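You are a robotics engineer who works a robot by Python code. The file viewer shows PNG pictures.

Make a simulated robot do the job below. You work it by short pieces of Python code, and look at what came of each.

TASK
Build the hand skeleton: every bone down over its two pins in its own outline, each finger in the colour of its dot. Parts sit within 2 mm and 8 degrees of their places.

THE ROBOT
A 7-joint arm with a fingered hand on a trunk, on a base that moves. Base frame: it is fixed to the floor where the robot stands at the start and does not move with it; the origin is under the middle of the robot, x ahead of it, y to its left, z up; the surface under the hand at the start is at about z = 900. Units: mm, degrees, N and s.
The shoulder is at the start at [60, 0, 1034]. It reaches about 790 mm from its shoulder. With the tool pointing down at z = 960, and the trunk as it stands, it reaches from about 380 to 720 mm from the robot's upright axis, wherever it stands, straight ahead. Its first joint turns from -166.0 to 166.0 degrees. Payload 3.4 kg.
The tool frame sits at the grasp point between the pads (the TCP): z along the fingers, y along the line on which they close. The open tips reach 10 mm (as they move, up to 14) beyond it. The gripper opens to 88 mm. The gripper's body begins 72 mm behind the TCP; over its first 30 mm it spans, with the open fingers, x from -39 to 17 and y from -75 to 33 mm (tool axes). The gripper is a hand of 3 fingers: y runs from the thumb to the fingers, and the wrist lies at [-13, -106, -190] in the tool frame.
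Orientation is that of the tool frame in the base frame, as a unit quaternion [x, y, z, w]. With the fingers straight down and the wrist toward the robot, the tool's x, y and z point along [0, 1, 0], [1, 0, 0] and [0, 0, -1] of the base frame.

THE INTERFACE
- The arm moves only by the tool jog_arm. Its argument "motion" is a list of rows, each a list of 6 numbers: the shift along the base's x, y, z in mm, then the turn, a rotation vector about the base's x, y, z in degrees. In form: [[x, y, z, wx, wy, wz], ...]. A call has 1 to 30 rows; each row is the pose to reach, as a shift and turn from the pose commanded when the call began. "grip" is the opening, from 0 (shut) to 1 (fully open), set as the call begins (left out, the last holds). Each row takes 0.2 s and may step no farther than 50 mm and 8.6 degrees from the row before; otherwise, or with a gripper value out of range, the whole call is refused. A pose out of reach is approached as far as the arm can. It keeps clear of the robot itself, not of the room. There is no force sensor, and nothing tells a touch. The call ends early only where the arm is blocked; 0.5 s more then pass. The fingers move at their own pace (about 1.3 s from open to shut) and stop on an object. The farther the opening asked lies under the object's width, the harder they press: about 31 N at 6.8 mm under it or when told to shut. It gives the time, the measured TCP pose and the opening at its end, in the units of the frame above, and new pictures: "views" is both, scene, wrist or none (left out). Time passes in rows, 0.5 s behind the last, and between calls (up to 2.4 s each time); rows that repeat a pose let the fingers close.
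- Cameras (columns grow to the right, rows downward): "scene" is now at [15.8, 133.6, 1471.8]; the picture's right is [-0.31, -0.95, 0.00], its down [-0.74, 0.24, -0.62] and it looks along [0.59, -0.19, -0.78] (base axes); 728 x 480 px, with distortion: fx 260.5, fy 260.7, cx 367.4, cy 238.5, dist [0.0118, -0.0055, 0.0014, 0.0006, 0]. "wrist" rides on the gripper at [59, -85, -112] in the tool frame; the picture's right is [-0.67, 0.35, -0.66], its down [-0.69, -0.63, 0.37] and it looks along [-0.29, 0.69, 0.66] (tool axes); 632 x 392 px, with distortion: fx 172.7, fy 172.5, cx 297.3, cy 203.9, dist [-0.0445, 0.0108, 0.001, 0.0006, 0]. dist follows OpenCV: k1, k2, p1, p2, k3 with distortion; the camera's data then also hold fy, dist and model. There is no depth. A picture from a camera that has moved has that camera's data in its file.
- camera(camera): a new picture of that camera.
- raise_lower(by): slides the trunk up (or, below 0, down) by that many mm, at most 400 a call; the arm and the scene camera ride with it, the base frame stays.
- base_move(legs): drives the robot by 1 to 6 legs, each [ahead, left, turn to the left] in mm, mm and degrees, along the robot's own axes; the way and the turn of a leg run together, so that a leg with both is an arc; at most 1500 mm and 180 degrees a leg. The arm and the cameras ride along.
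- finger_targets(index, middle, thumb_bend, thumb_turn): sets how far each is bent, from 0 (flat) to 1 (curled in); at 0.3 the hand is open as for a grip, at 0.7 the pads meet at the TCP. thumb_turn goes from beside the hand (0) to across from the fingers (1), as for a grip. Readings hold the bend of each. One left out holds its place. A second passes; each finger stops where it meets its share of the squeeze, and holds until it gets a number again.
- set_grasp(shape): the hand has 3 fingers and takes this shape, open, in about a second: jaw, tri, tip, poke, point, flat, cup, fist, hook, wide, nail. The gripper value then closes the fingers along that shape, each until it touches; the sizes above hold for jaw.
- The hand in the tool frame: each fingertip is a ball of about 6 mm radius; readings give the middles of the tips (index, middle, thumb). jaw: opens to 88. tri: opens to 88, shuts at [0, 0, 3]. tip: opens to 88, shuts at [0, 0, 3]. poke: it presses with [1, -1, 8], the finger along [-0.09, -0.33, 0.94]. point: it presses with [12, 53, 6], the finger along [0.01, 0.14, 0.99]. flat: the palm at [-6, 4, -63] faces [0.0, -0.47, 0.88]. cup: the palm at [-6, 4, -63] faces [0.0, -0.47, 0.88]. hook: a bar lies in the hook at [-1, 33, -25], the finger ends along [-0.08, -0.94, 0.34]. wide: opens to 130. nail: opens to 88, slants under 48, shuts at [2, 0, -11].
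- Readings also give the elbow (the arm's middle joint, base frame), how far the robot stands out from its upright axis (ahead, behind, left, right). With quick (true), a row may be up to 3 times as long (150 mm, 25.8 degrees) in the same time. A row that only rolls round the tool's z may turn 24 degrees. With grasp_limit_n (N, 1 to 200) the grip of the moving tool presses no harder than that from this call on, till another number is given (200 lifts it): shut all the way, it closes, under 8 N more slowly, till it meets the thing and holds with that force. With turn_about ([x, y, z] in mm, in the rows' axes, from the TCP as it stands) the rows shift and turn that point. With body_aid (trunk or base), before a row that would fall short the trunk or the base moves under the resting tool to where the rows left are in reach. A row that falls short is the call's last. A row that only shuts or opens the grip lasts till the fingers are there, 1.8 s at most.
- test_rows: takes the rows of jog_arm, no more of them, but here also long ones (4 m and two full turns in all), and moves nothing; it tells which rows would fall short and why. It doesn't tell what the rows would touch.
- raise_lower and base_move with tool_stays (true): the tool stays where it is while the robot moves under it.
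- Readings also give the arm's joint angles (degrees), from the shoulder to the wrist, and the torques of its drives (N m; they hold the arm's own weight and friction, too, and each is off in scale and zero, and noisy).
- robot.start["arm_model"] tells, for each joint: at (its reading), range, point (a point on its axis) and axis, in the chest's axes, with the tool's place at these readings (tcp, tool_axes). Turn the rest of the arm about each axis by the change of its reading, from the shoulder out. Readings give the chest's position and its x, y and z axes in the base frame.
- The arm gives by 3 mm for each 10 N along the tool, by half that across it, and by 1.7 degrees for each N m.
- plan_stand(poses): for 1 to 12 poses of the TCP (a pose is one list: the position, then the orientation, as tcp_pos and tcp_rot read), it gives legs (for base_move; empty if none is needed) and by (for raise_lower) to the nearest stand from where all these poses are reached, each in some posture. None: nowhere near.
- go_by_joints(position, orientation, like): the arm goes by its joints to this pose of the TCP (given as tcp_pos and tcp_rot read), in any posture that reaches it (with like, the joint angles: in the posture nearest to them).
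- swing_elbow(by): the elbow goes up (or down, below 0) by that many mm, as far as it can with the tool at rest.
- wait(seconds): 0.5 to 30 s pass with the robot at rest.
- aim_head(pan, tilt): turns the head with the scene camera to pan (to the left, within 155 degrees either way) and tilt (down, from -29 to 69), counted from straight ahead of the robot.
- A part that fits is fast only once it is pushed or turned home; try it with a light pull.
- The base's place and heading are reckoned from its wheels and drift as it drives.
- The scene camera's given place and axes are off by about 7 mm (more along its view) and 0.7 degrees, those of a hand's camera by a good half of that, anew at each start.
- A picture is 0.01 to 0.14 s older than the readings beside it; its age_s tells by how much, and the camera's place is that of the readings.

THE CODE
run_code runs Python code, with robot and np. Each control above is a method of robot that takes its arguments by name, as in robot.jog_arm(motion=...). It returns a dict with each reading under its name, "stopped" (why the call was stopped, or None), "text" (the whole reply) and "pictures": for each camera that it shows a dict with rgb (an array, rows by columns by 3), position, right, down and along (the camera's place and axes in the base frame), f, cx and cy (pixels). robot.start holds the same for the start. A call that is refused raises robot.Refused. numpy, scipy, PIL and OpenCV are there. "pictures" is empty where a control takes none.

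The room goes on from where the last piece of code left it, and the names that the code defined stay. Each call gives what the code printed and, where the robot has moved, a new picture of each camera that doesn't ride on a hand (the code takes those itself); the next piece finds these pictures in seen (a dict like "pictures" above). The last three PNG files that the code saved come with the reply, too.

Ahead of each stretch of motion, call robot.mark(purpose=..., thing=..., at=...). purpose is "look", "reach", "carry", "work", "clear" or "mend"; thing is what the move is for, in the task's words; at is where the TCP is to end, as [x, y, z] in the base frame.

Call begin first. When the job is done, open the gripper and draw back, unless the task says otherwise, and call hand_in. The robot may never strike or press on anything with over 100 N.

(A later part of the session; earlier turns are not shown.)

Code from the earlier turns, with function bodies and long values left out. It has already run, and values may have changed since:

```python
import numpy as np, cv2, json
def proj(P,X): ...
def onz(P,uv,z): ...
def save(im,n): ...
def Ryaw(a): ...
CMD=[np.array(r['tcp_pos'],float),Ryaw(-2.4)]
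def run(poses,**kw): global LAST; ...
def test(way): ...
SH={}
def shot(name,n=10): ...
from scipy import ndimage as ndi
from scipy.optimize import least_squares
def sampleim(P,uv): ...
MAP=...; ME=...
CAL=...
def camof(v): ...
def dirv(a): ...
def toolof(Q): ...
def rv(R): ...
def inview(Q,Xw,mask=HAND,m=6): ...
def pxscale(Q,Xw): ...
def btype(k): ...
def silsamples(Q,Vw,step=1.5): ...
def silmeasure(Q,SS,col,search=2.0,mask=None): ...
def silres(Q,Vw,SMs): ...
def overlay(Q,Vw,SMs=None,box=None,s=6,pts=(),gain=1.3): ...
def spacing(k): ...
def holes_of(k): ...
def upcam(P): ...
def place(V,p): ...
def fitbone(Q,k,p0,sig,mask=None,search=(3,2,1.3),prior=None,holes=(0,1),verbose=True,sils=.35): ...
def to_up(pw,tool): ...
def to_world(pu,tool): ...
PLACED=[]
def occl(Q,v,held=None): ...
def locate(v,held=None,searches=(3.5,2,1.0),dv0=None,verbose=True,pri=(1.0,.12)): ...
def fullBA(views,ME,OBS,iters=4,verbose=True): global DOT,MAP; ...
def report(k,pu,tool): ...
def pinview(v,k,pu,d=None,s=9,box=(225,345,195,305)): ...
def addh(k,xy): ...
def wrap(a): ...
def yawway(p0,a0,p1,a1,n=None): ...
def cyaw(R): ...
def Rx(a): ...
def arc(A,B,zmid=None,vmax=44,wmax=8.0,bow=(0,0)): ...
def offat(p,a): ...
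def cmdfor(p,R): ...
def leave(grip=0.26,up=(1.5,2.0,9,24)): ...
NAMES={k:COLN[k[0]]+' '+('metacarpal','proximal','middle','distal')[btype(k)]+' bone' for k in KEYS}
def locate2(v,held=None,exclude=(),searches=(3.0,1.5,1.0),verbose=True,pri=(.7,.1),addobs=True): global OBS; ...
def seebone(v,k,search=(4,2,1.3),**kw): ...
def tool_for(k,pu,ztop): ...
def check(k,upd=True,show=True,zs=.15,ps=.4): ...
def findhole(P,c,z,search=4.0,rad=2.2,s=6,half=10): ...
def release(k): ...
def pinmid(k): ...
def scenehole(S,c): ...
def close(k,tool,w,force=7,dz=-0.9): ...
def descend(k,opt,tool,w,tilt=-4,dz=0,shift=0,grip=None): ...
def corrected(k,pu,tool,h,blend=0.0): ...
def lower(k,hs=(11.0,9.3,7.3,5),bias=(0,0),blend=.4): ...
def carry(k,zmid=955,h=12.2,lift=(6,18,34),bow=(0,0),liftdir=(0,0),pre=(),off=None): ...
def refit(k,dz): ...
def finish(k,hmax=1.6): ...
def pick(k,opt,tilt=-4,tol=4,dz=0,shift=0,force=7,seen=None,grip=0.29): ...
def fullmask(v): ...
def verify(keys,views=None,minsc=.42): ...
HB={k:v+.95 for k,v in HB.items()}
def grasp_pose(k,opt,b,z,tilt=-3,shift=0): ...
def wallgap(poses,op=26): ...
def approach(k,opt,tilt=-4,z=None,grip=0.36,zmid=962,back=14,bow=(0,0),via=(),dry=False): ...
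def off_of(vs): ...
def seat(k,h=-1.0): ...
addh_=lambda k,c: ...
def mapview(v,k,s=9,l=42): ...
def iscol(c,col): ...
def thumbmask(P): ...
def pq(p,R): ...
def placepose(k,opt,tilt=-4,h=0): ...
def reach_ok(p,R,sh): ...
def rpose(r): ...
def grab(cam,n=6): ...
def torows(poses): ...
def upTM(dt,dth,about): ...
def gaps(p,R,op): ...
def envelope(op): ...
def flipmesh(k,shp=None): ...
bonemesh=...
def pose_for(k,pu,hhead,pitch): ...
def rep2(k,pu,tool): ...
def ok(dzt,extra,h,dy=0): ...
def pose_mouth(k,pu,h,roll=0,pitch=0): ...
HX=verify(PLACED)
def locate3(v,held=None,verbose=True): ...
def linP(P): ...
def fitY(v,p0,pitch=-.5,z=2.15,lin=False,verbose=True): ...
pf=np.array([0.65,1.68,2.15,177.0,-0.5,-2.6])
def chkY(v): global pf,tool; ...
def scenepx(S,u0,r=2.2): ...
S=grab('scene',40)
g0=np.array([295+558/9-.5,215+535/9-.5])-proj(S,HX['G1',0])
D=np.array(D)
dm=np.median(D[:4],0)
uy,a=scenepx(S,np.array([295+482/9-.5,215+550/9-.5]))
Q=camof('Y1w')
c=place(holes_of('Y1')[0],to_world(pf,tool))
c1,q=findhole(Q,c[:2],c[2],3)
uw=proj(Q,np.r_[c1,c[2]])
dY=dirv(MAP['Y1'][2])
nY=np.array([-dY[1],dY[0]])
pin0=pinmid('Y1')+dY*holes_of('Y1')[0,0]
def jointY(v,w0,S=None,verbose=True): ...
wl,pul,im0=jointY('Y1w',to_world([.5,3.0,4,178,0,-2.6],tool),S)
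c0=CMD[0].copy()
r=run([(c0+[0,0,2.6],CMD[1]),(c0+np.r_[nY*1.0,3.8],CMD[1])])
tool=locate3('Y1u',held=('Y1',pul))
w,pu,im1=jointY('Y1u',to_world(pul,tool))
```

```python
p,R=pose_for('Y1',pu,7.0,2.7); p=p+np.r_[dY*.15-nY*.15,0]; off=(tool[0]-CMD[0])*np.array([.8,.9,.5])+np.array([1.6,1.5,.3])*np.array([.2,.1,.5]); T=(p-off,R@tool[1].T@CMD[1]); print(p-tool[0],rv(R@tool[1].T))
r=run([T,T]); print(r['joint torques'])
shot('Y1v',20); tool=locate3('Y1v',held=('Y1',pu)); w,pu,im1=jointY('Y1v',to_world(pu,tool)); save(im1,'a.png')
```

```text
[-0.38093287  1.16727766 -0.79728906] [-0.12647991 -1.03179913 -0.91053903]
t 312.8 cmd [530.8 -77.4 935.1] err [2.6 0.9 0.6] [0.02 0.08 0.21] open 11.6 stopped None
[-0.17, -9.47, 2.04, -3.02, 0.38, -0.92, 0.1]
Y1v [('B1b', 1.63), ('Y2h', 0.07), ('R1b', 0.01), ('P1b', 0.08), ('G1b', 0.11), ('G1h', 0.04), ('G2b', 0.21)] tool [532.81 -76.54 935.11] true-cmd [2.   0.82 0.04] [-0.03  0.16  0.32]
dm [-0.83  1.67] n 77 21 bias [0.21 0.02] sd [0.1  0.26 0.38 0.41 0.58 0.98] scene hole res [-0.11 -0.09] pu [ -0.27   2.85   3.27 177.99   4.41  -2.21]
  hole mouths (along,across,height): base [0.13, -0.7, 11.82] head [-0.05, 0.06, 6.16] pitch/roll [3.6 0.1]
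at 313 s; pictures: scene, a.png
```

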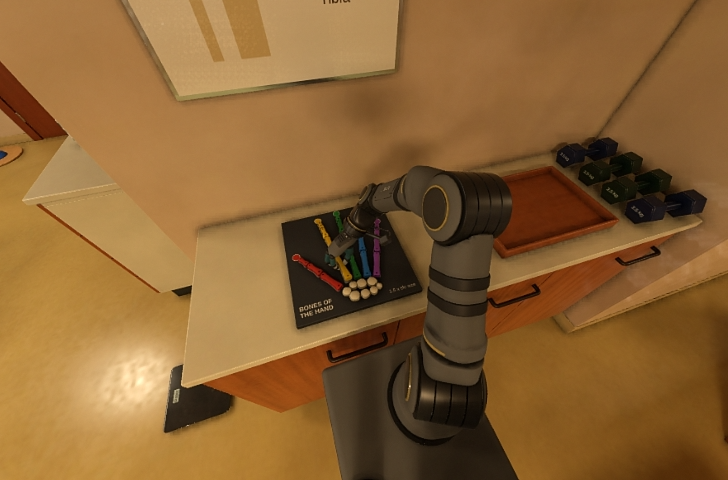

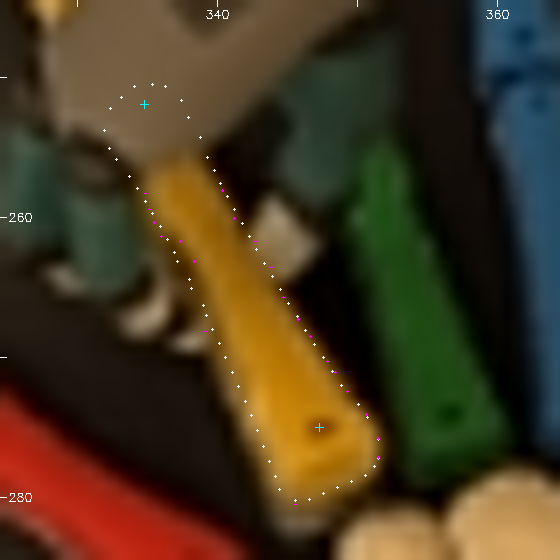

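```python
robot.mark(purpose='work',thing=NAMES['Y1']+' onto its two pins',at=pose_for('Y1',pu,0,0)[0].round().tolist())
off=(tool[0]-CMD[0])*np.array([.9,.85,.5])+np.array([1.6,1.5,.5])*np.array([.1,.15,.5]); rows=[]
for h,pt in((6.2,3.1),(6.0,2.3),(5.6,1.3),(4.8,0.5)):
    p,R=pose_for('Y1',pu,h,pt); rows.append((p-off,R@tool[1].T@CMD[1]))
r=run(rows); print(r['joint torques'])
shot('Y1t',20); tool=locate3('Y1t',held=('Y1',pu)); w,pu,im1=jointY('Y1t',to_world(pu,tool)); save(im1,'a.png')
```

```text
t 313.9 cmd [530.3 -77.2 931.1] err [2.7 1.3 1. ] [-0.09  0.21  0.17] open 9.8 stopped None
[0.03, -7.75, 1.1, -1.97, -0.04, -0.58, 0.08]
Y1t [('B1b', 1.89), ('R1b', 0.02), ('P1b', 0.23), ('G1b', 0.23), ('G1h', 0.03), ('G2b', 0.14), ('G2h', 0.07)] tool [532.37 -75.86 932.47] true-cmd [2.11 1.32 1.41] [-0.07  0.29  0.2 ]
dm [-0.85  1.68] n 72 14 bias [0.32 0.17] sd [0.1  0.34 0.48 0.46 0.65 0.98] scene hole res [-0.03  0.01] pu [ -0.68   1.71   2.98 176.52   6.86  -2.01]
  hole mouths (along,across,height): base [0.04, 2.8, 8.61] head [-0.12, 0.48, 3.67] pitch/roll [3.1 0.3]
at 314 s; pictures: scene, a.png
```

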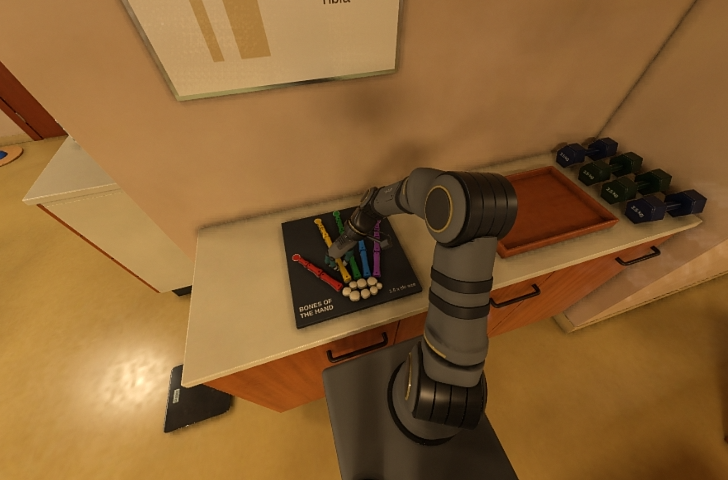

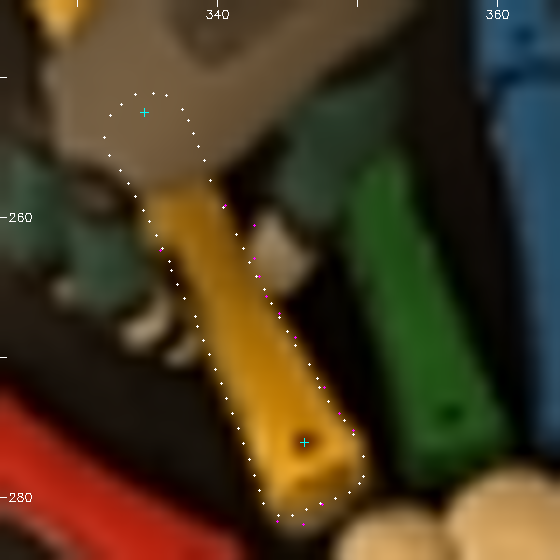

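```python
for v in('Y1y','Y1z','Y1u','Y1v','Y1t'): print(v,SH[v]['read']['fingertips'],SH[v]['read']['opening'],SH[v]['read']['joint angles'],cyaw(toolof(camof(v))[1]))
save(np.hstack([cv2.resize((np.clip(SH[v]['rgb'][188:302,215:336]/255*1.5,0,1)**.6*255).astype(np.uint8),None,fx=7,fy=7,interpolation=cv2.INTER_CUBIC) for v in('Y1v','Y1t')]),'a.png')
ims=[]
for v in('G1r','G2r','G2_52','P1r','G1_48','B4r'):
    Q=camof(v); u=proj(Q,np.r_[pin0,CAL['zb']+4]); x0,y0=int(u[0])-14,int(u[1])-14
    if not(0<x0<600 and 0<y0<360): continue
    im=cv2.resize((np.clip(SH[v]['rgb'][y0:y0+28,x0:x0+28]/255*1.5,0,1)**.7*255).astype(np.uint8),None,fx=10,fy=10,interpolation=cv2.INTER_CUBIC).copy()
    for h in(0,9.5): cv2.circle(im,tuple(((proj(Q,np.r_[pin0,CAL['zb']+h])-[x0,y0]+.5)*10).astype(int).tolist()),2,(255,0,0),-1)
    ims.append(im)
save(np.hstack(ims),'b.png')
```

```text
Y1y [[3.8, 8.8, 2.9], [-9.1, 8.6, 2.8], [0.4, -13.9, 2.1]] 11.1 [26.6, 31.9, 26.6, 106.0, -151.1, -58.8, 58.2] 98.86266123972537
Y1z [[3.8, 8.8, 2.9], [-9.1, 8.6, 2.8], [-0.4, -13.8, 0.9]] 10.1 [26.5, 32.4, 26.4, 106.2, -151.1, -58.3, 57.8] 98.790080086789
Y1u [[6.2, 9.6, 2.5], [-9.1, 8.6, 2.8], [-0.4, -13.8, 0.9]] 11.6 [26.4, 32.1, 26.4, 106.1, -151.0, -58.4, 58.0] 98.7645301058689
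Y1v [[6.3, 8.4, 2.7], [-9.1, 8.6, 2.8], [-0.4, -13.8, 0.9]] 11.6 [27.0, 31.3, 26.7, 107.5, -150.0, -56.9, 56.8] 98.25341771543422
Y1t [[4.3, 8.5, 3.1], [-9.0, 8.6, 4.2], [-0.1, -13.1, 2.3]] 9.8 [28.3, 29.9, 27.6, 110.5, -147.9, -53.5, 53.4] 97.76525028714697
at 314 s; pictures: a.png, b.png
```

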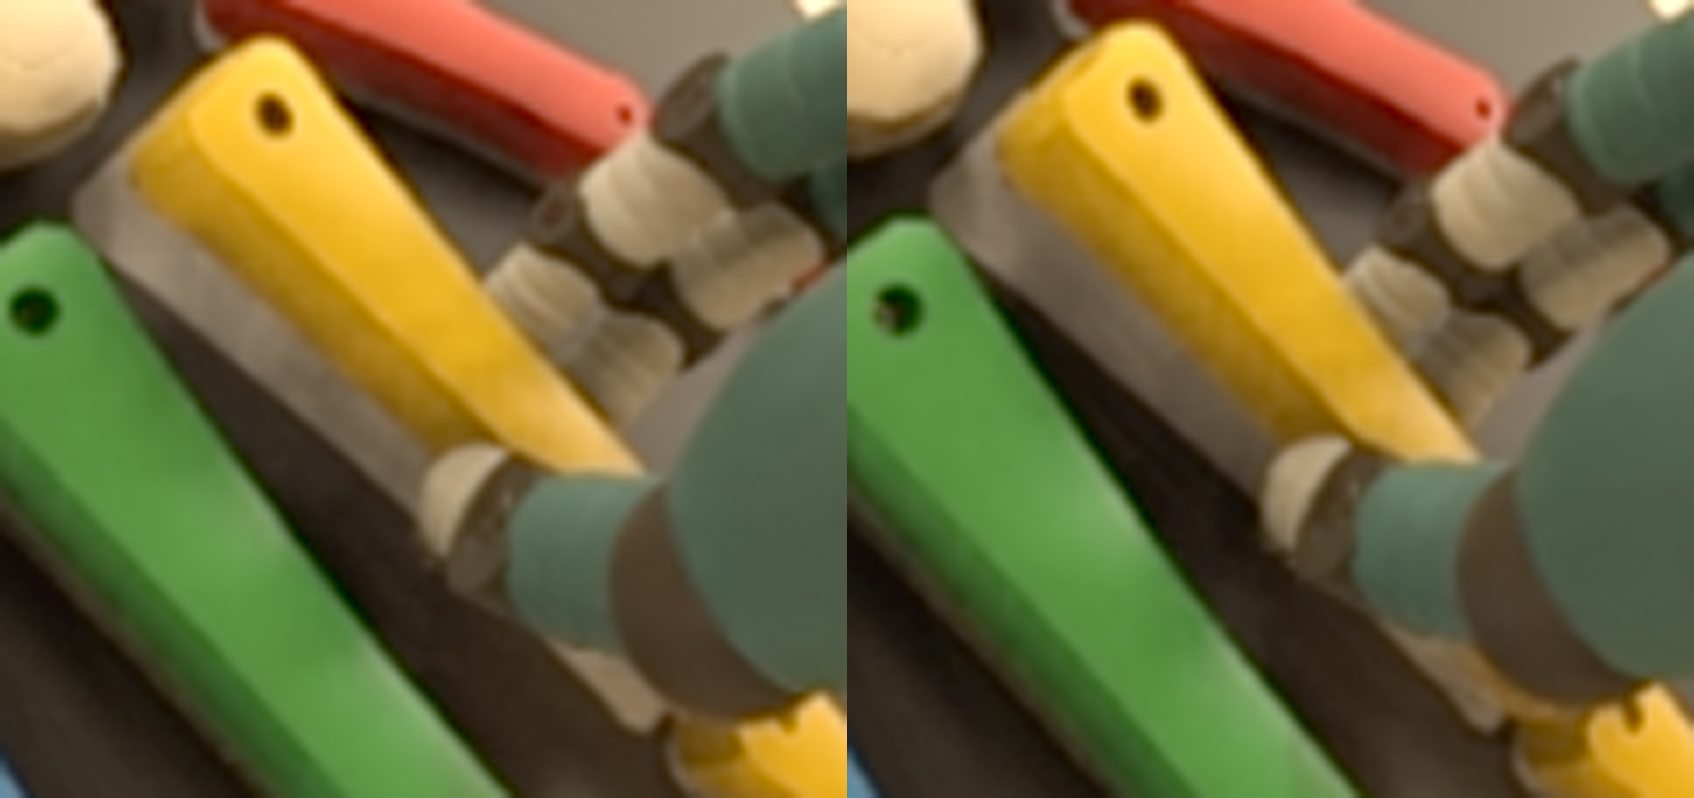

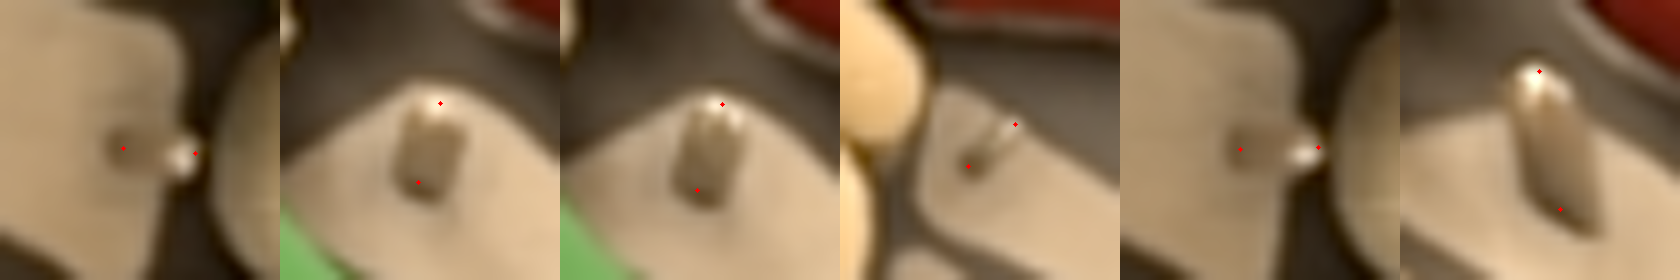

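```python
c0=CMD[0].copy(); robot.mark(purpose='mend',thing=NAMES['Y1']+': base over its pin',at=(tool[0]+[0,-1,1]).round().tolist())
r=run([(c0+np.r_[-nY*.3,1.7],CMD[1]),(c0+np.r_[-nY*1.0,1.9],CMD[1])]); print(r['joint torques'],r['fingertips'])
shot('Y1s',20); tool=locate3('Y1s',held=('Y1',pu)); w,pu,im1=jointY('Y1s',to_world(pu,tool))
a=overlay(camof('Y1s'),place(bonemesh('Y1'),w),np.zeros((0,7)),(222,336,188,300),5,place(holes_of('Y1'),w)); save(np.hstack([im1,a]),'a.png')
```

```text
t 314.6 cmd [530.4 -78.2 933. ] err [ 2.1  2.8 -0.8] [-0.09  0.21  0.29] open 9.7 stopped None
[-0.35, -8.54, 1.29, -3.66, 0.26, -0.72, 0.09] [[4.3, 8.5, 3.1], [-9.0, 8.6, 4.2], [-0.1, -13.1, 2.3]]
Y1s [('B1b', 1.84), ('R1b', 0.01), ('P1b', 0.15), ('G1b', 0.18), ('G1h', 0.04), ('G2b', 0.15), ('G2h', 0.05)] tool [532.37 -76.43 933.  ] true-cmd [2.01 1.74 0.05] [-0.06  0.35  0.22]
dm [-0.85  1.69] n 76 16 bias [ 0.17 -0.09] sd [0.1  0.28 0.4  0.44 0.58 1.02] scene hole res [-0.05 -0.21] pu [ -0.1    2.33   3.24 177.96   6.26  -1.72]
  hole mouths (along,across,height): base [-0.48, 0.49, 8.86] head [-0.57, 0.41, 4.86] pitch/roll [2.5 0.5]
at 315 s; pictures: scene, a.png
```

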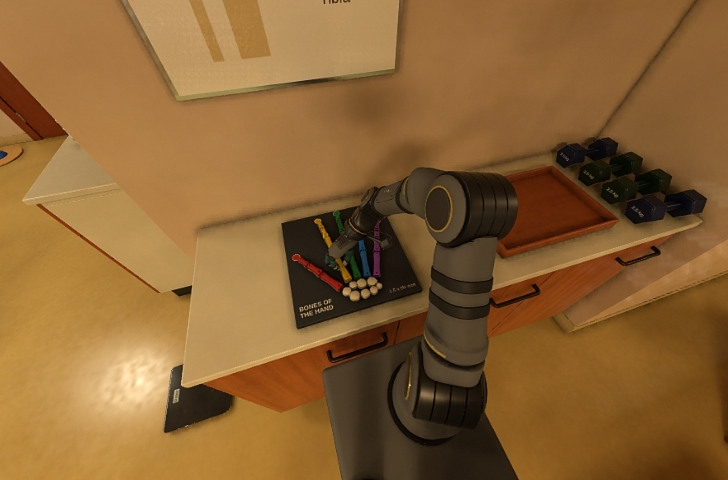

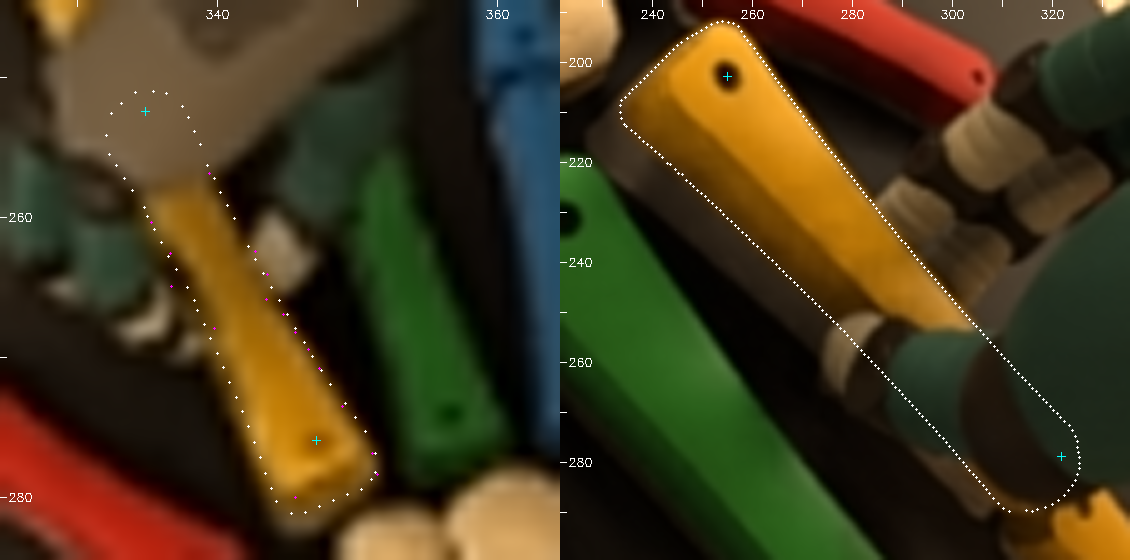

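```python
c0=CMD[0].copy(); robot.mark(purpose='work',thing=NAMES['Y1']+' onto its two pins',at=(tool[0]-[0,0,7]).round().tolist())
r=run([(c0+np.r_[dY*.3-nY*.1,dz],CMD[1]) for dz in(-1,-2.1,-3.3)]); print(r['joint torques'],r['fingertips'])
shot('Y1q',20); tool=locate3('Y1q',held=('Y1',pu)); w,pu,im1=jointY('Y1q',to_world(pu,tool))
a=overlay(camof('Y1q'),place(bonemesh('Y1'),w),np.zeros((0,7)),(222,336,188,300),5,place(holes_of('Y1'),w)); save(np.hstack([im1,a]),'a.png')
```

```text
t 315.5 cmd [530.7 -78.2 929.7] err [ 2.7  2.3 -0.5] [-0.21  0.31  0.29] open 9.7 stopped None
[-0.17, -8.41, 1.08, -3.25, 0.24, -0.45, 0.06] [[4.3, 8.5, 3.1], [-9.0, 8.6, 4.2], [-0.1, -13.1, 2.3]]
Y1q [('B1b', 1.75), ('R1b', 0.08), ('P1b', 0.4), ('G1b', 0.07), ('G1h', 0.05), ('G2b', 0.13), ('G2h', 0.1)] tool [532.14 -77.42 930.12] true-cmd [1.47 0.82 0.47] [-0.05  0.41  0.21]
dm [-0.88  1.68] n 21 18 bias [0.25 0.17] sd [0.09 0.37 0.62 0.49 0.82 1.49] scene hole res [0.01 0.12] pu [  0.07   2.     2.35 177.33   2.52  -1.33]
  hole mouths (along,across,height): base [-0.11, 0.6, 2.22] head [-0.14, -0.71, 3.96] pitch/roll [-1.1  0.9]
at 315 s; pictures: scene, a.png
```

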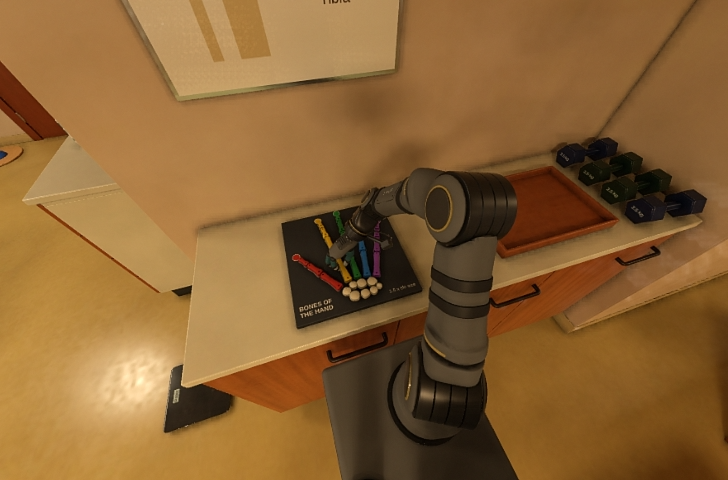

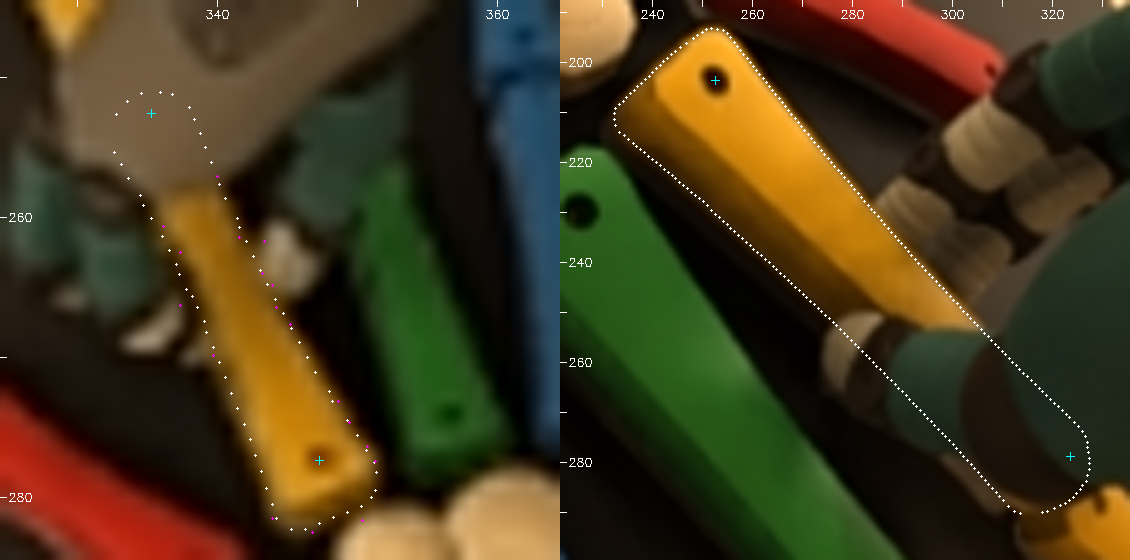

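```python
c0=CMD[0].copy(); r=run([(c0+[0,0.1,dz],CMD[1]) for dz in(-2.3,-4.3)]); print(r['joint torques'],r['fingertips'])
shot('Y1p',20); tool=locate3('Y1p',held=('Y1',pu)); w,pu,im1=jointY('Y1p',np.r_[pinmid('Y1'),CAL['zb']+HB[0]+.3,MAP['Y1'][2],0,0])
a=overlay(camof('Y1p'),place(bonemesh('Y1'),w),np.zeros((0,7)),(222,336,188,300),5,place(holes_of('Y1'),w)); save(np.hstack([im1,a]),'a.png')
```

```text
t 316.3 cmd [530.7 -78.1 925.4] err [1.6 0.7 0.3] [-0.21  0.31  0.29] open 9.7 stopped None
[-0.8, -7.42, 1.05, -3.01, 0.18, -0.24, 0.09] [[4.3, 8.5, 3.1], [-9.0, 8.6, 4.2], [-0.1, -13.1, 2.3]]
Y1p [('B1b', 1.84), ('R1b', 0.02), ('P1b', 0.24), ('G1b', 0.11), ('G1h', 0.06), ('G2b', 0.22), ('G2h', 0.07)] tool [532.22 -76.83 926.64] true-cmd [1.54 1.31 1.29] [-0.13  0.39  0.24]
dm [-0.84  1.69] n 21 18 bias [ 0.52 -0.03] sd [0.09 0.32 0.55 0.44 0.73 1.22] scene hole res [ 0.01 -0.02] pu [ -0.07   2.72   3.01 176.69   2.92  -2.41]
  hole mouths (along,across,height): base [0.04, 0.65, -0.3] head [0.01, -1.6, 0.8] pitch/roll [-0.7 -0.2]
at 316 s; pictures: scene, a.png
```

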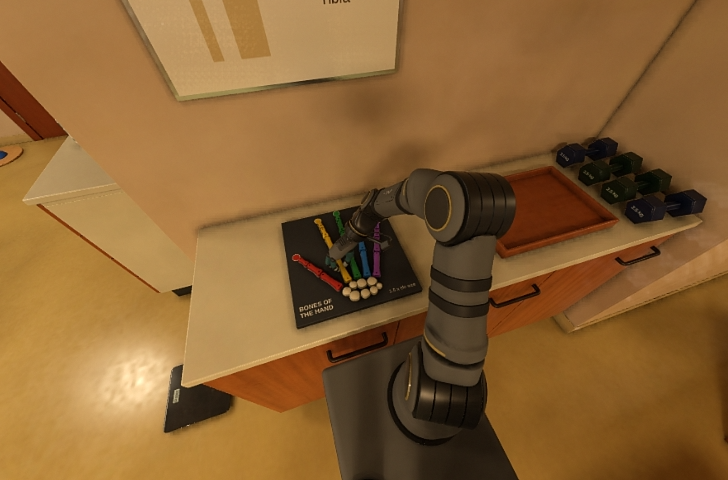

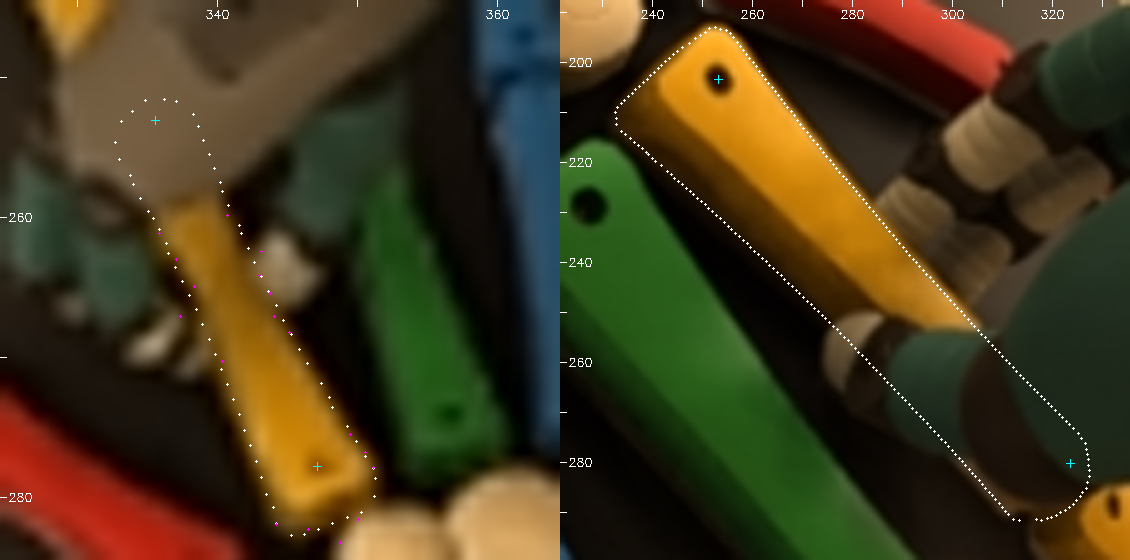

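```python
PLACED.append('Y1'); robot.mark(purpose='clear',thing=NAMES['Y1'],at=(CMD[0]+[0,0,34]).round().tolist())
r=run(leave(up=(1.2,1.8,9,22,34)),grip=0.2); shot('Y1r',20); tool=locate3('Y1r')
w0=np.r_[pinmid('Y1'),CAL['zb']+HB[0],MAP['Y1'][2],0,0]; w2,d=fitbone(camof('Y1r'),'Y1',w0,[3,3,.1,3,.1,.1],thumbmask(SH['Y1r'])); print((w2-w0).round(2))
save(overlay(camof('Y1r'),place(bonemesh('Y1'),w0),d,(200,325,190,305),7,place(holes_of('Y1'),w0),1.2),'a.png')
save(cv2.resize(SH['Y1r']['rgb'],None,fx=2,fy=2,interpolation=cv2.INTER_CUBIC),'b.png')
```

```text
t 317.7 cmd [530.7 -78.1 959.4] err [ 1.5  0.9 -0.9] [-0.2   0.2   0.28] open 16.2 stopped None
Y1r [('B1b', 1.72), ('B2b', 0.08), ('R1b', 0.03), ('P1b', 0.22), ('G1b', 0.15), ('G1h', 0.14), ('G2b', 0.16), ('G2h', 0.12), ('G3b', 0.15)] tool [531.48 -77.33 959.72] true-cmd [0.81 0.82 0.37] [-0.02  0.31  0.21]
Y1 fit [532.3  -79.24 929.31   5.55   0.01   0.  ] n 24 med 0.44 holes [(0, [-0.02, -0.05])]
[-0.26 -0.03  0.01 -0.35  0.01  0.  ]
at 318 s; pictures: scene, a.png, b.png
```

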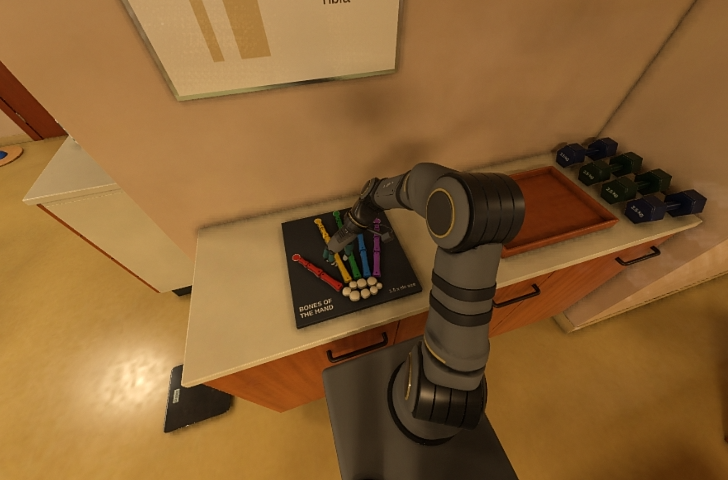

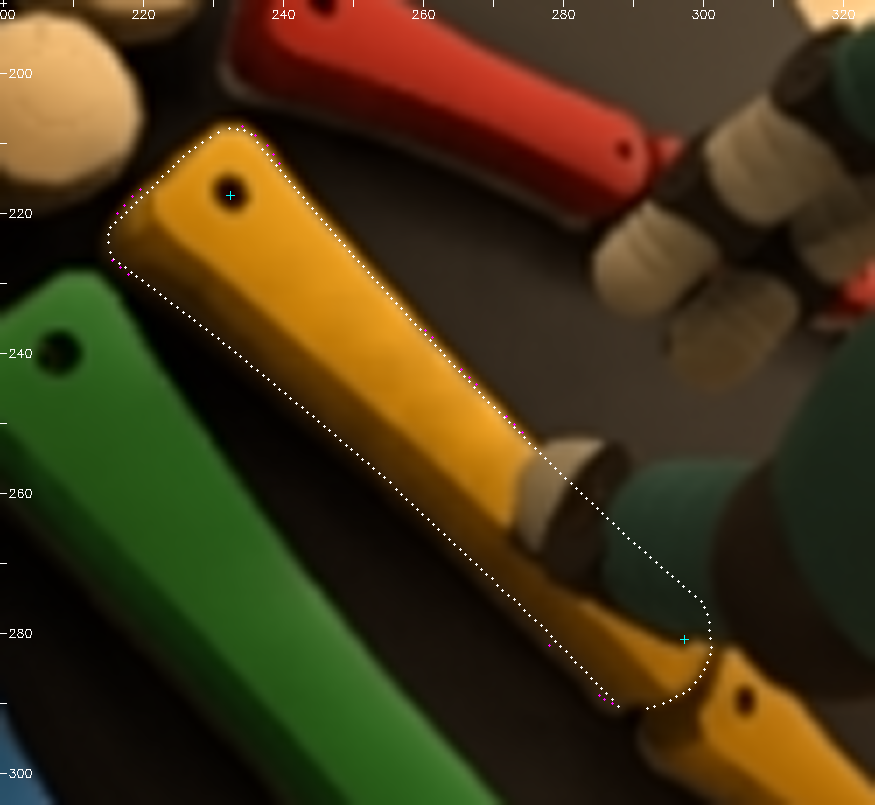

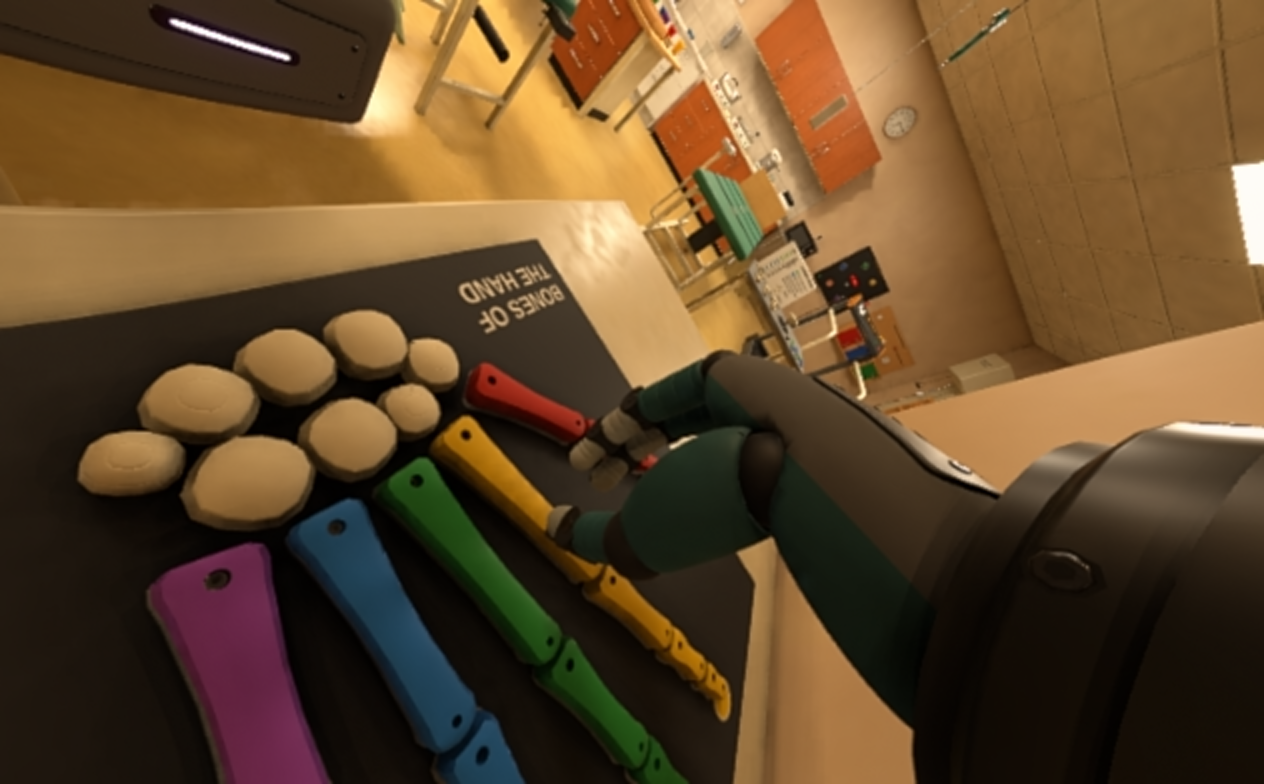

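```python
A=tuple(CMD); F=(np.array([590,-345,1050.]),Ryaw(78)@Rx(0)); M=(np.array([562,-220,1012.]),Ryaw(87)@Rx(0))
r1=[(A[0]+[0,-4,14],A[1])]; r1+=arc(r1[-1],M); r2=arc(M,F); t=test(r1+r2); print(t[:120]); assert 'every row' in t
robot.mark(purpose='clear',thing='the finished hand skeleton',at=F[0].tolist())
r=run(r1,grip=1.0); shot('f1',20); print(r['joint angles'])
save(cv2.resize(np.clip(SH['f1']['rgb']*1.3,0,255),None,fx=2.4,fy=2.4,interpolation=cv2.INTER_CUBIC),'a.png')
r=run(r2); shot('f2',20); print(r['joint angles'],r['opening'])
save(cv2.resize(np.clip(SH['f2']['rgb']*1.3,0,255),None,fx=2.4,fy=2.4,interpolation=cv2.INTER_CUBIC),'b.png')
S=grab('scene',40); save(cv2.resize(np.clip(S['rgb'][195:335,270:430]*1.4,0,255).astype(np.uint8),None,fx=7,fy=7,interpolation=cv2.INTER_CUBIC),'c.png')
```

```text
every row is in reach
fingertips at the last pose, as now bent (base frame): [[589.0, -329.0, 1046.0], [602.0, -332.0, 1
t 319.8 cmd [ 562. -220. 1012.] err [1.8 1.7 0.7] [-0.22  0.23  0.58] open 80.0 stopped None
[34.0, 29.8, 16.0, 89.5, -152.6, -76.7, 61.1]
t 324.0 cmd [ 590. -345. 1050.] err [ 1.9  2.2 -0.5] [0.28 0.43 0.62] open 80.0 stopped None
[36.6, 44.6, 5.1, 57.6, -150.0, -94.1, 64.6] 80.0
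at 330 s; pictures: scene, a.png, b.png, c.png
```

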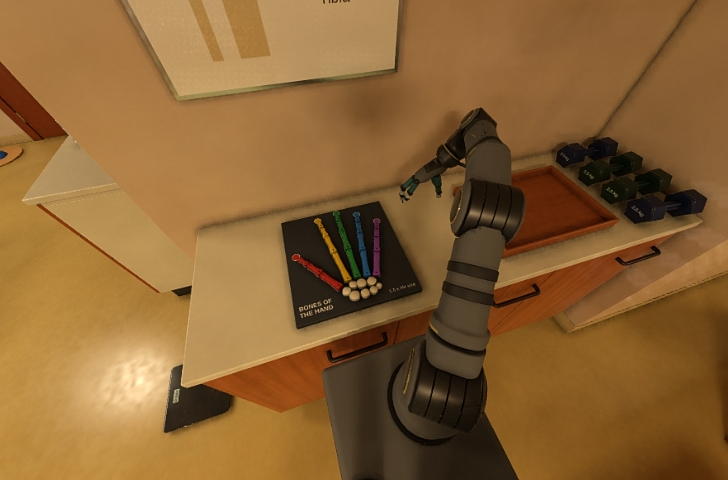

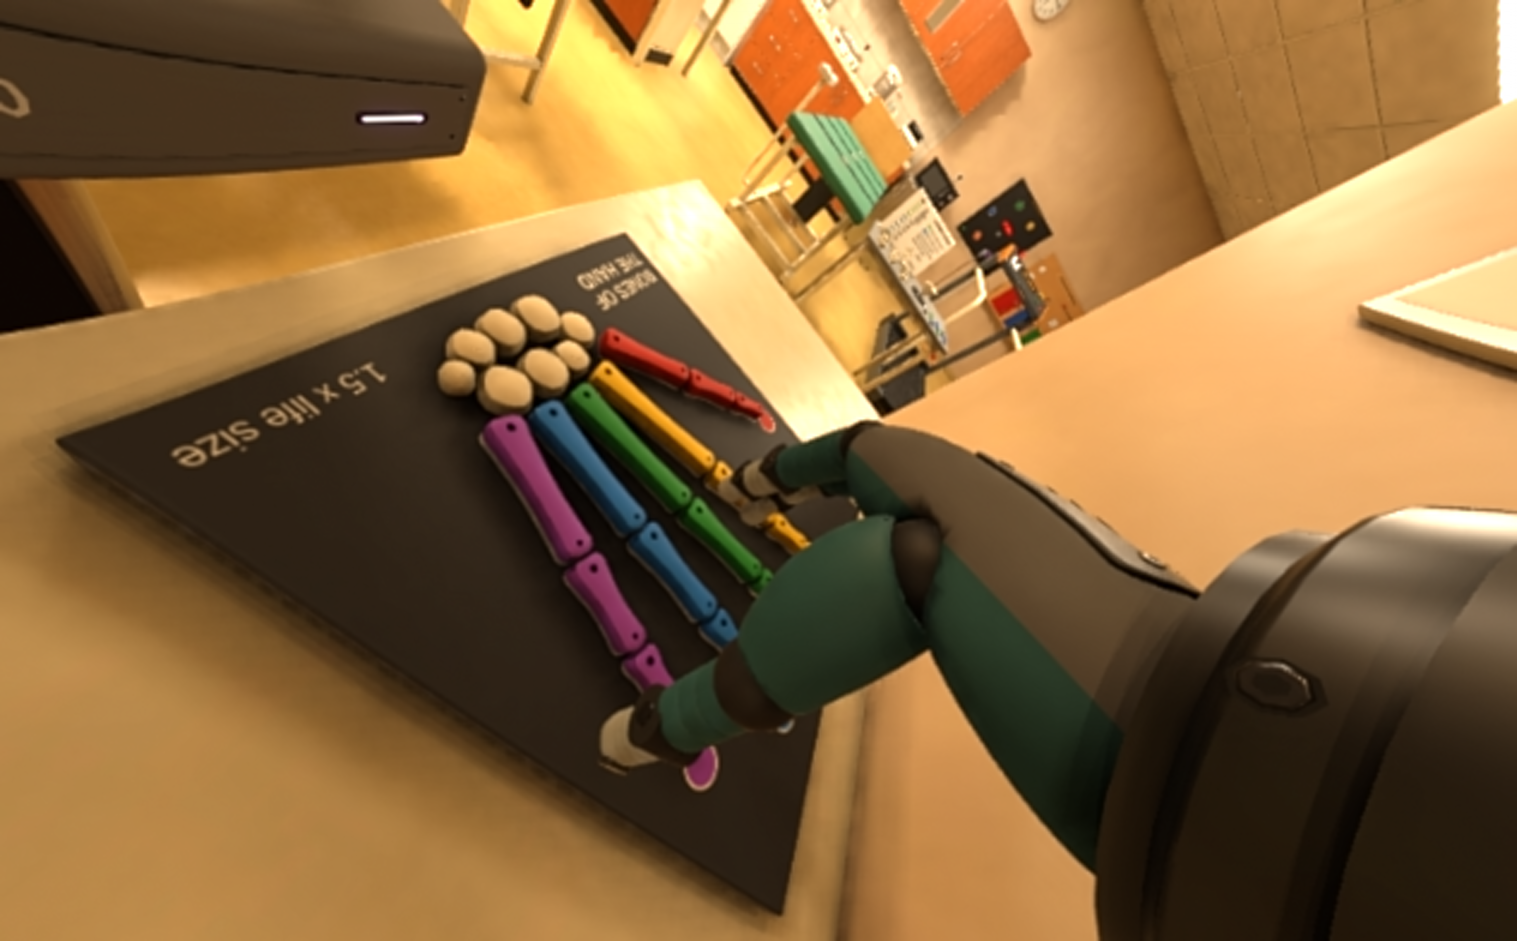

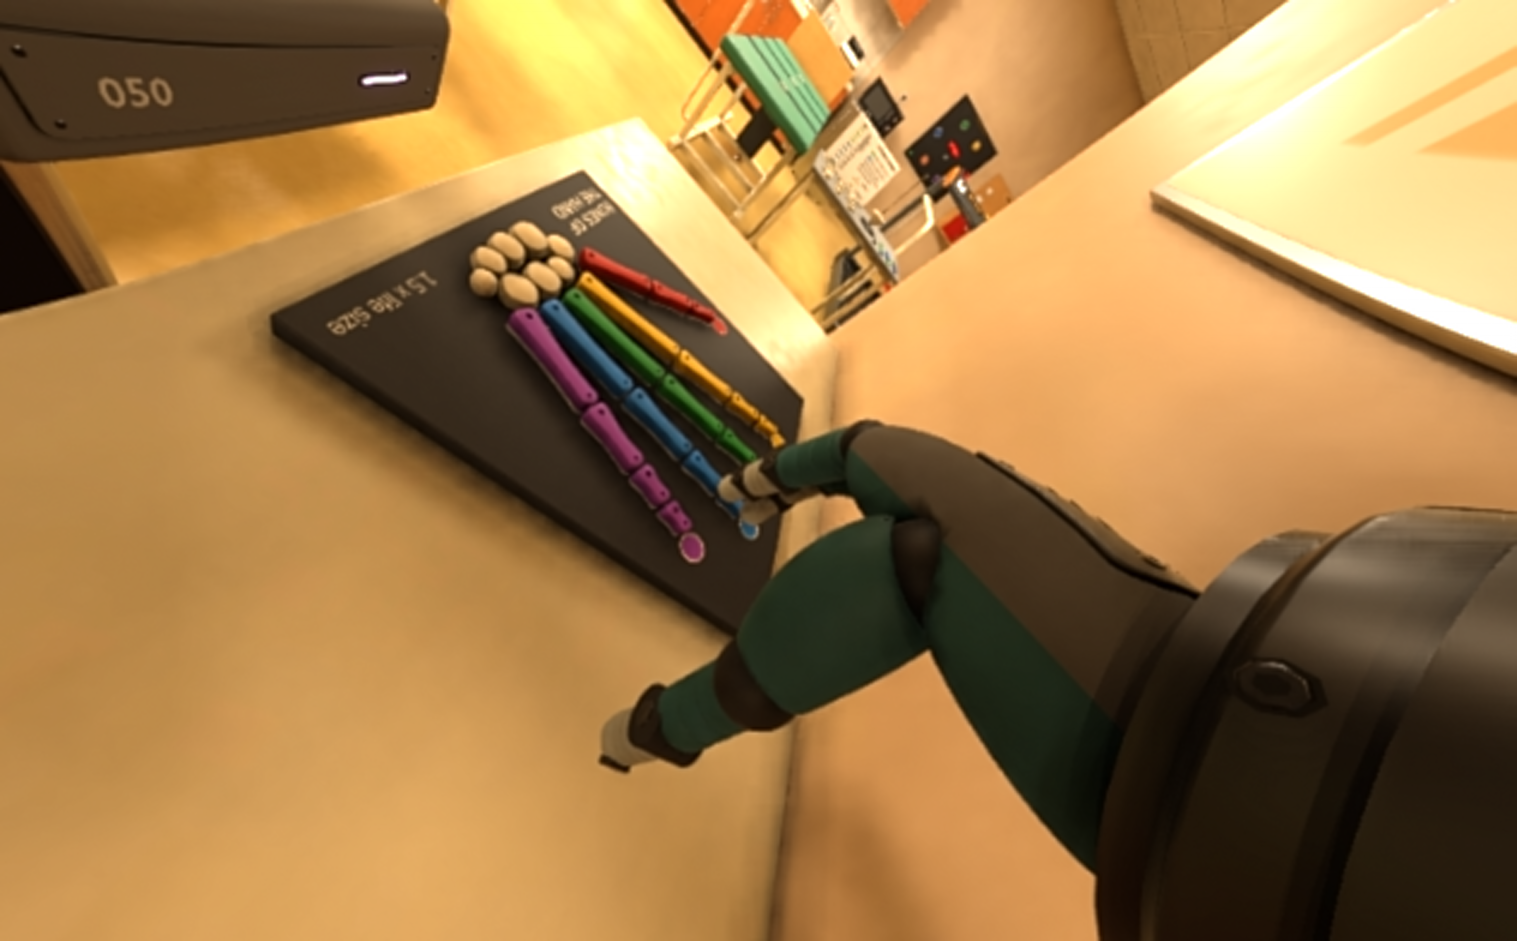

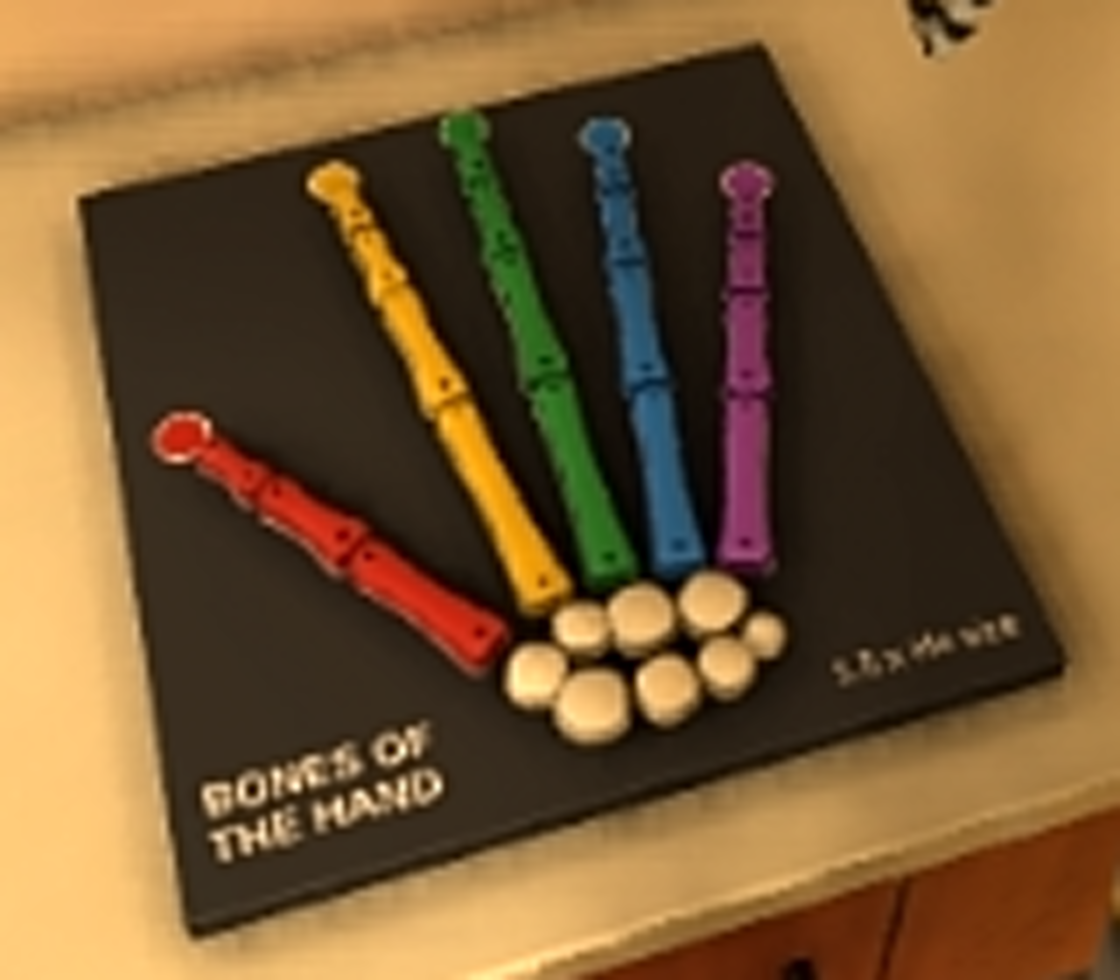

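```python
def openmask(v):
    m=np.zeros(SH[v]['rgb'].shape[:2],np.uint8); Q=upcam(SH[v])
    if SH[v]['read']['opening']<60: return fullmask(v)
    cv2.fillPoly(m,[np.array([(296,195),(320,180),(360,170),(420,185),(632,200),(632,392),(450,392),(385,275),(330,305),(280,325),(246,325),(246,298),(300,262),(312,240),(335,220),(303,222)])],1); return m>0
for v in('f1','f2'):
    _fm=fullmask; mk_=openmask(v); fullmask=lambda vv,mk_=mk_:mk_
    try: locate3(v)
    finally: fullmask=_fm
order=list(SH); res={}
for k in sorted(PLACED):
    start=order.index('b1j' if k=='B1' else k+'r'); line=[]
    for j in(0,1):
        c=np.r_[pinmid(k)+dirv(MAP[k][2])*holes_of(k)[j,0],CAL['zb']+HB[btype(k)]-.2*j]; d_=dirv(MAP[k][2]); got=[]
        for v in order[start:][::-1]:
            if v not in CAL['dv'] or not(v in('f1','f2') or v[:2]=='Y1' and v[2:] in 'xyzuvtsqpr' or v in ME and len(ME[v]['sc'])>=60): continue
            Q=camof(v)
            if not inview(Q,c,openmask(v)) or pxscale(Q,c)<.45: continue
            c1,q=findhole(Q,c[:2],c[2],2.5)
            if c1 is not None and q>.25 and iscol(sampleim(Q,proj(Q,np.r_[c1+d_*(3.5 if j==0 else -3.5),c[2]])[None])[0],k[0]): got.append((v,round(float(np.linalg.norm(c1-c[:2])),1)))
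            if len(got)>=3: break
        line.append(got)
    print(k,'base',line[0],'head',line[1])
ims=[]
for v,box in(('f2',(200,340,90,240)),('f1',(190,340,125,290))):
    Q=camof(v); x0,x1,y0,y1=box; im=cv2.resize(np.clip(SH[v]['rgb'][y0:y0+150,x0:x0+140]*1.5,0,255).astype(np.uint8),None,fx=6,fy=6,interpolation=cv2.INTER_CUBIC).copy()
    for k in PLACED:
        for j in(0,1): cv2.circle(im,tuple(((proj(Q,np.r_[pinmid(k)+dirv(MAP[k][2])*holes_of(k)[j,0],CAL['zb']+HB[btype(k)]])-[x0,y0]+.5)*6).astype(int).tolist()),1,(0,255,255),-1)
    ims.append(im)
save(np.hstack(ims),'a.png')
```

```text
f1 [('B1b', 0.44), ('B2b', 0.06), ('P2b', 0.06), ('P2h', 0.08), ('P3b', 0.03), ('P1b', 0.02), ('P1h', 0.09), ('G1b', 0.07)] tool [ 563.7  -217.26 1012.21] true-cmd [1.7  2.74 0.21] [-0.07  0.29  0.45]
f2 [] tool [ 590.59 -342.42 1048.71] true-cmd [ 0.59  2.58 -1.29] [0.19 0.41 0.51]
B1 base [('f1', 0.4), ('Y1r', 0.5), ('Y1p', 0.4)] head [('f1', 0.5), ('Y1r', 0.5), ('Y1p', 0.4)]
B2 base [('f1', 0.5), ('Y1r', 0.4), ('G4r', 0.3)] head [('f1', 0.4), ('G4r', 0.4), ('G4_62', 0.4)]
B3 base [('f1', 0.2), ('G4r', 0.3), ('G4_62', 0.3)] head [('G4r', 0.4), ('G4_62', 0.4), ('G4_61', 0.4)]
B4 base [('G4r', 0.6), ('G4_62', 0.6), ('G4_61', 0.6)] head [('G4r', 0.4), ('G4_62', 0.4), ('G4_61', 0.4)]
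G1 base [('f1', 0.6), ('Y1r', 0.6), ('Y1p', 0.7)] head [('f1', 0.9), ('Y1r', 0.6), ('Y1p', 0.6)]
G2 base [('Y1r', 0.8), ('Y1p', 0.6), ('Y1q', 0.7)] head [('Y1r', 0.5), ('Y1p', 0.4), ('Y1q', 0.4)]
G3 base [('Y1r', 0.5), ('G4r', 0.5), ('G4_62', 0.4)] head [('G4r', 0.4), ('G4_62', 0.4), ('G4_61', 0.3)]
G4 base [] head []
P1 base [('f1', 0.5), ('Y1r', 0.5), ('Y1p', 0.5)] head [('f1', 0.3), ('G2r', 0.4), ('G2_55', 0.4)]
P2 base [('f1', 0.3), ('G2r', 0.5), ('G2_55', 0.5)] head [('f1', 0.3), ('G3r', 0.4), ('G3z', 0.5)]
P3 base [('f1', 0.2), ('G3r', 0.1), ('G3_59', 0.8)] head [('G3r', 0.2), ('G3_59', 1.0), ('G3_58', 0.2)]
P4 base [('G3y', 0.9), ('G1r', 0.5), ('G1_50', 1.4)] head [('B4r', 0.4), ('B4_47', 0.4), ('B4_46', 0.4)]
R1 base [('Y1r', 0.5), ('Y1p', 0.5), ('Y1q', 0.5)] head [('G4r', 0.6), ('G4_62', 0.6), ('G4_61', 0.7)]
R2 base [('G4r', 0.8), ('G4_62', 0.7), ('G4_61', 0.9)] head [('G4r', 0.6), ('G4_62', 0.5), ('G4_61', 0.6)]
R3 base [('G4r', 0.2), ('G4_62', 0.3), ('G4_61', 0.5)] head []
Y1 base [('Y1r', 0.3)] head []
Y2 base [('G4r', 0.4), ('G4_62', 0.1), ('G4_61', 0.3)] head [('Y1r', 0.6), ('Y1p', 0.4), ('Y1q', 0.3)]
Y3 base [('Y1r', 0.1), ('Y1v', 0.4), ('Y1u', 0.2)] head [('G4r', 0.6), ('G4_62', 0.6), ('G4_61', 0.5)]
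Y4 base [('G4r', 0.5), ('G4_61', 0.5), ('G4y', 0.5)] head [('G1c', 0.4), ('G1b', 0.3), ('G1m', 0.3)]
at 330 s; pictures: a.png
```

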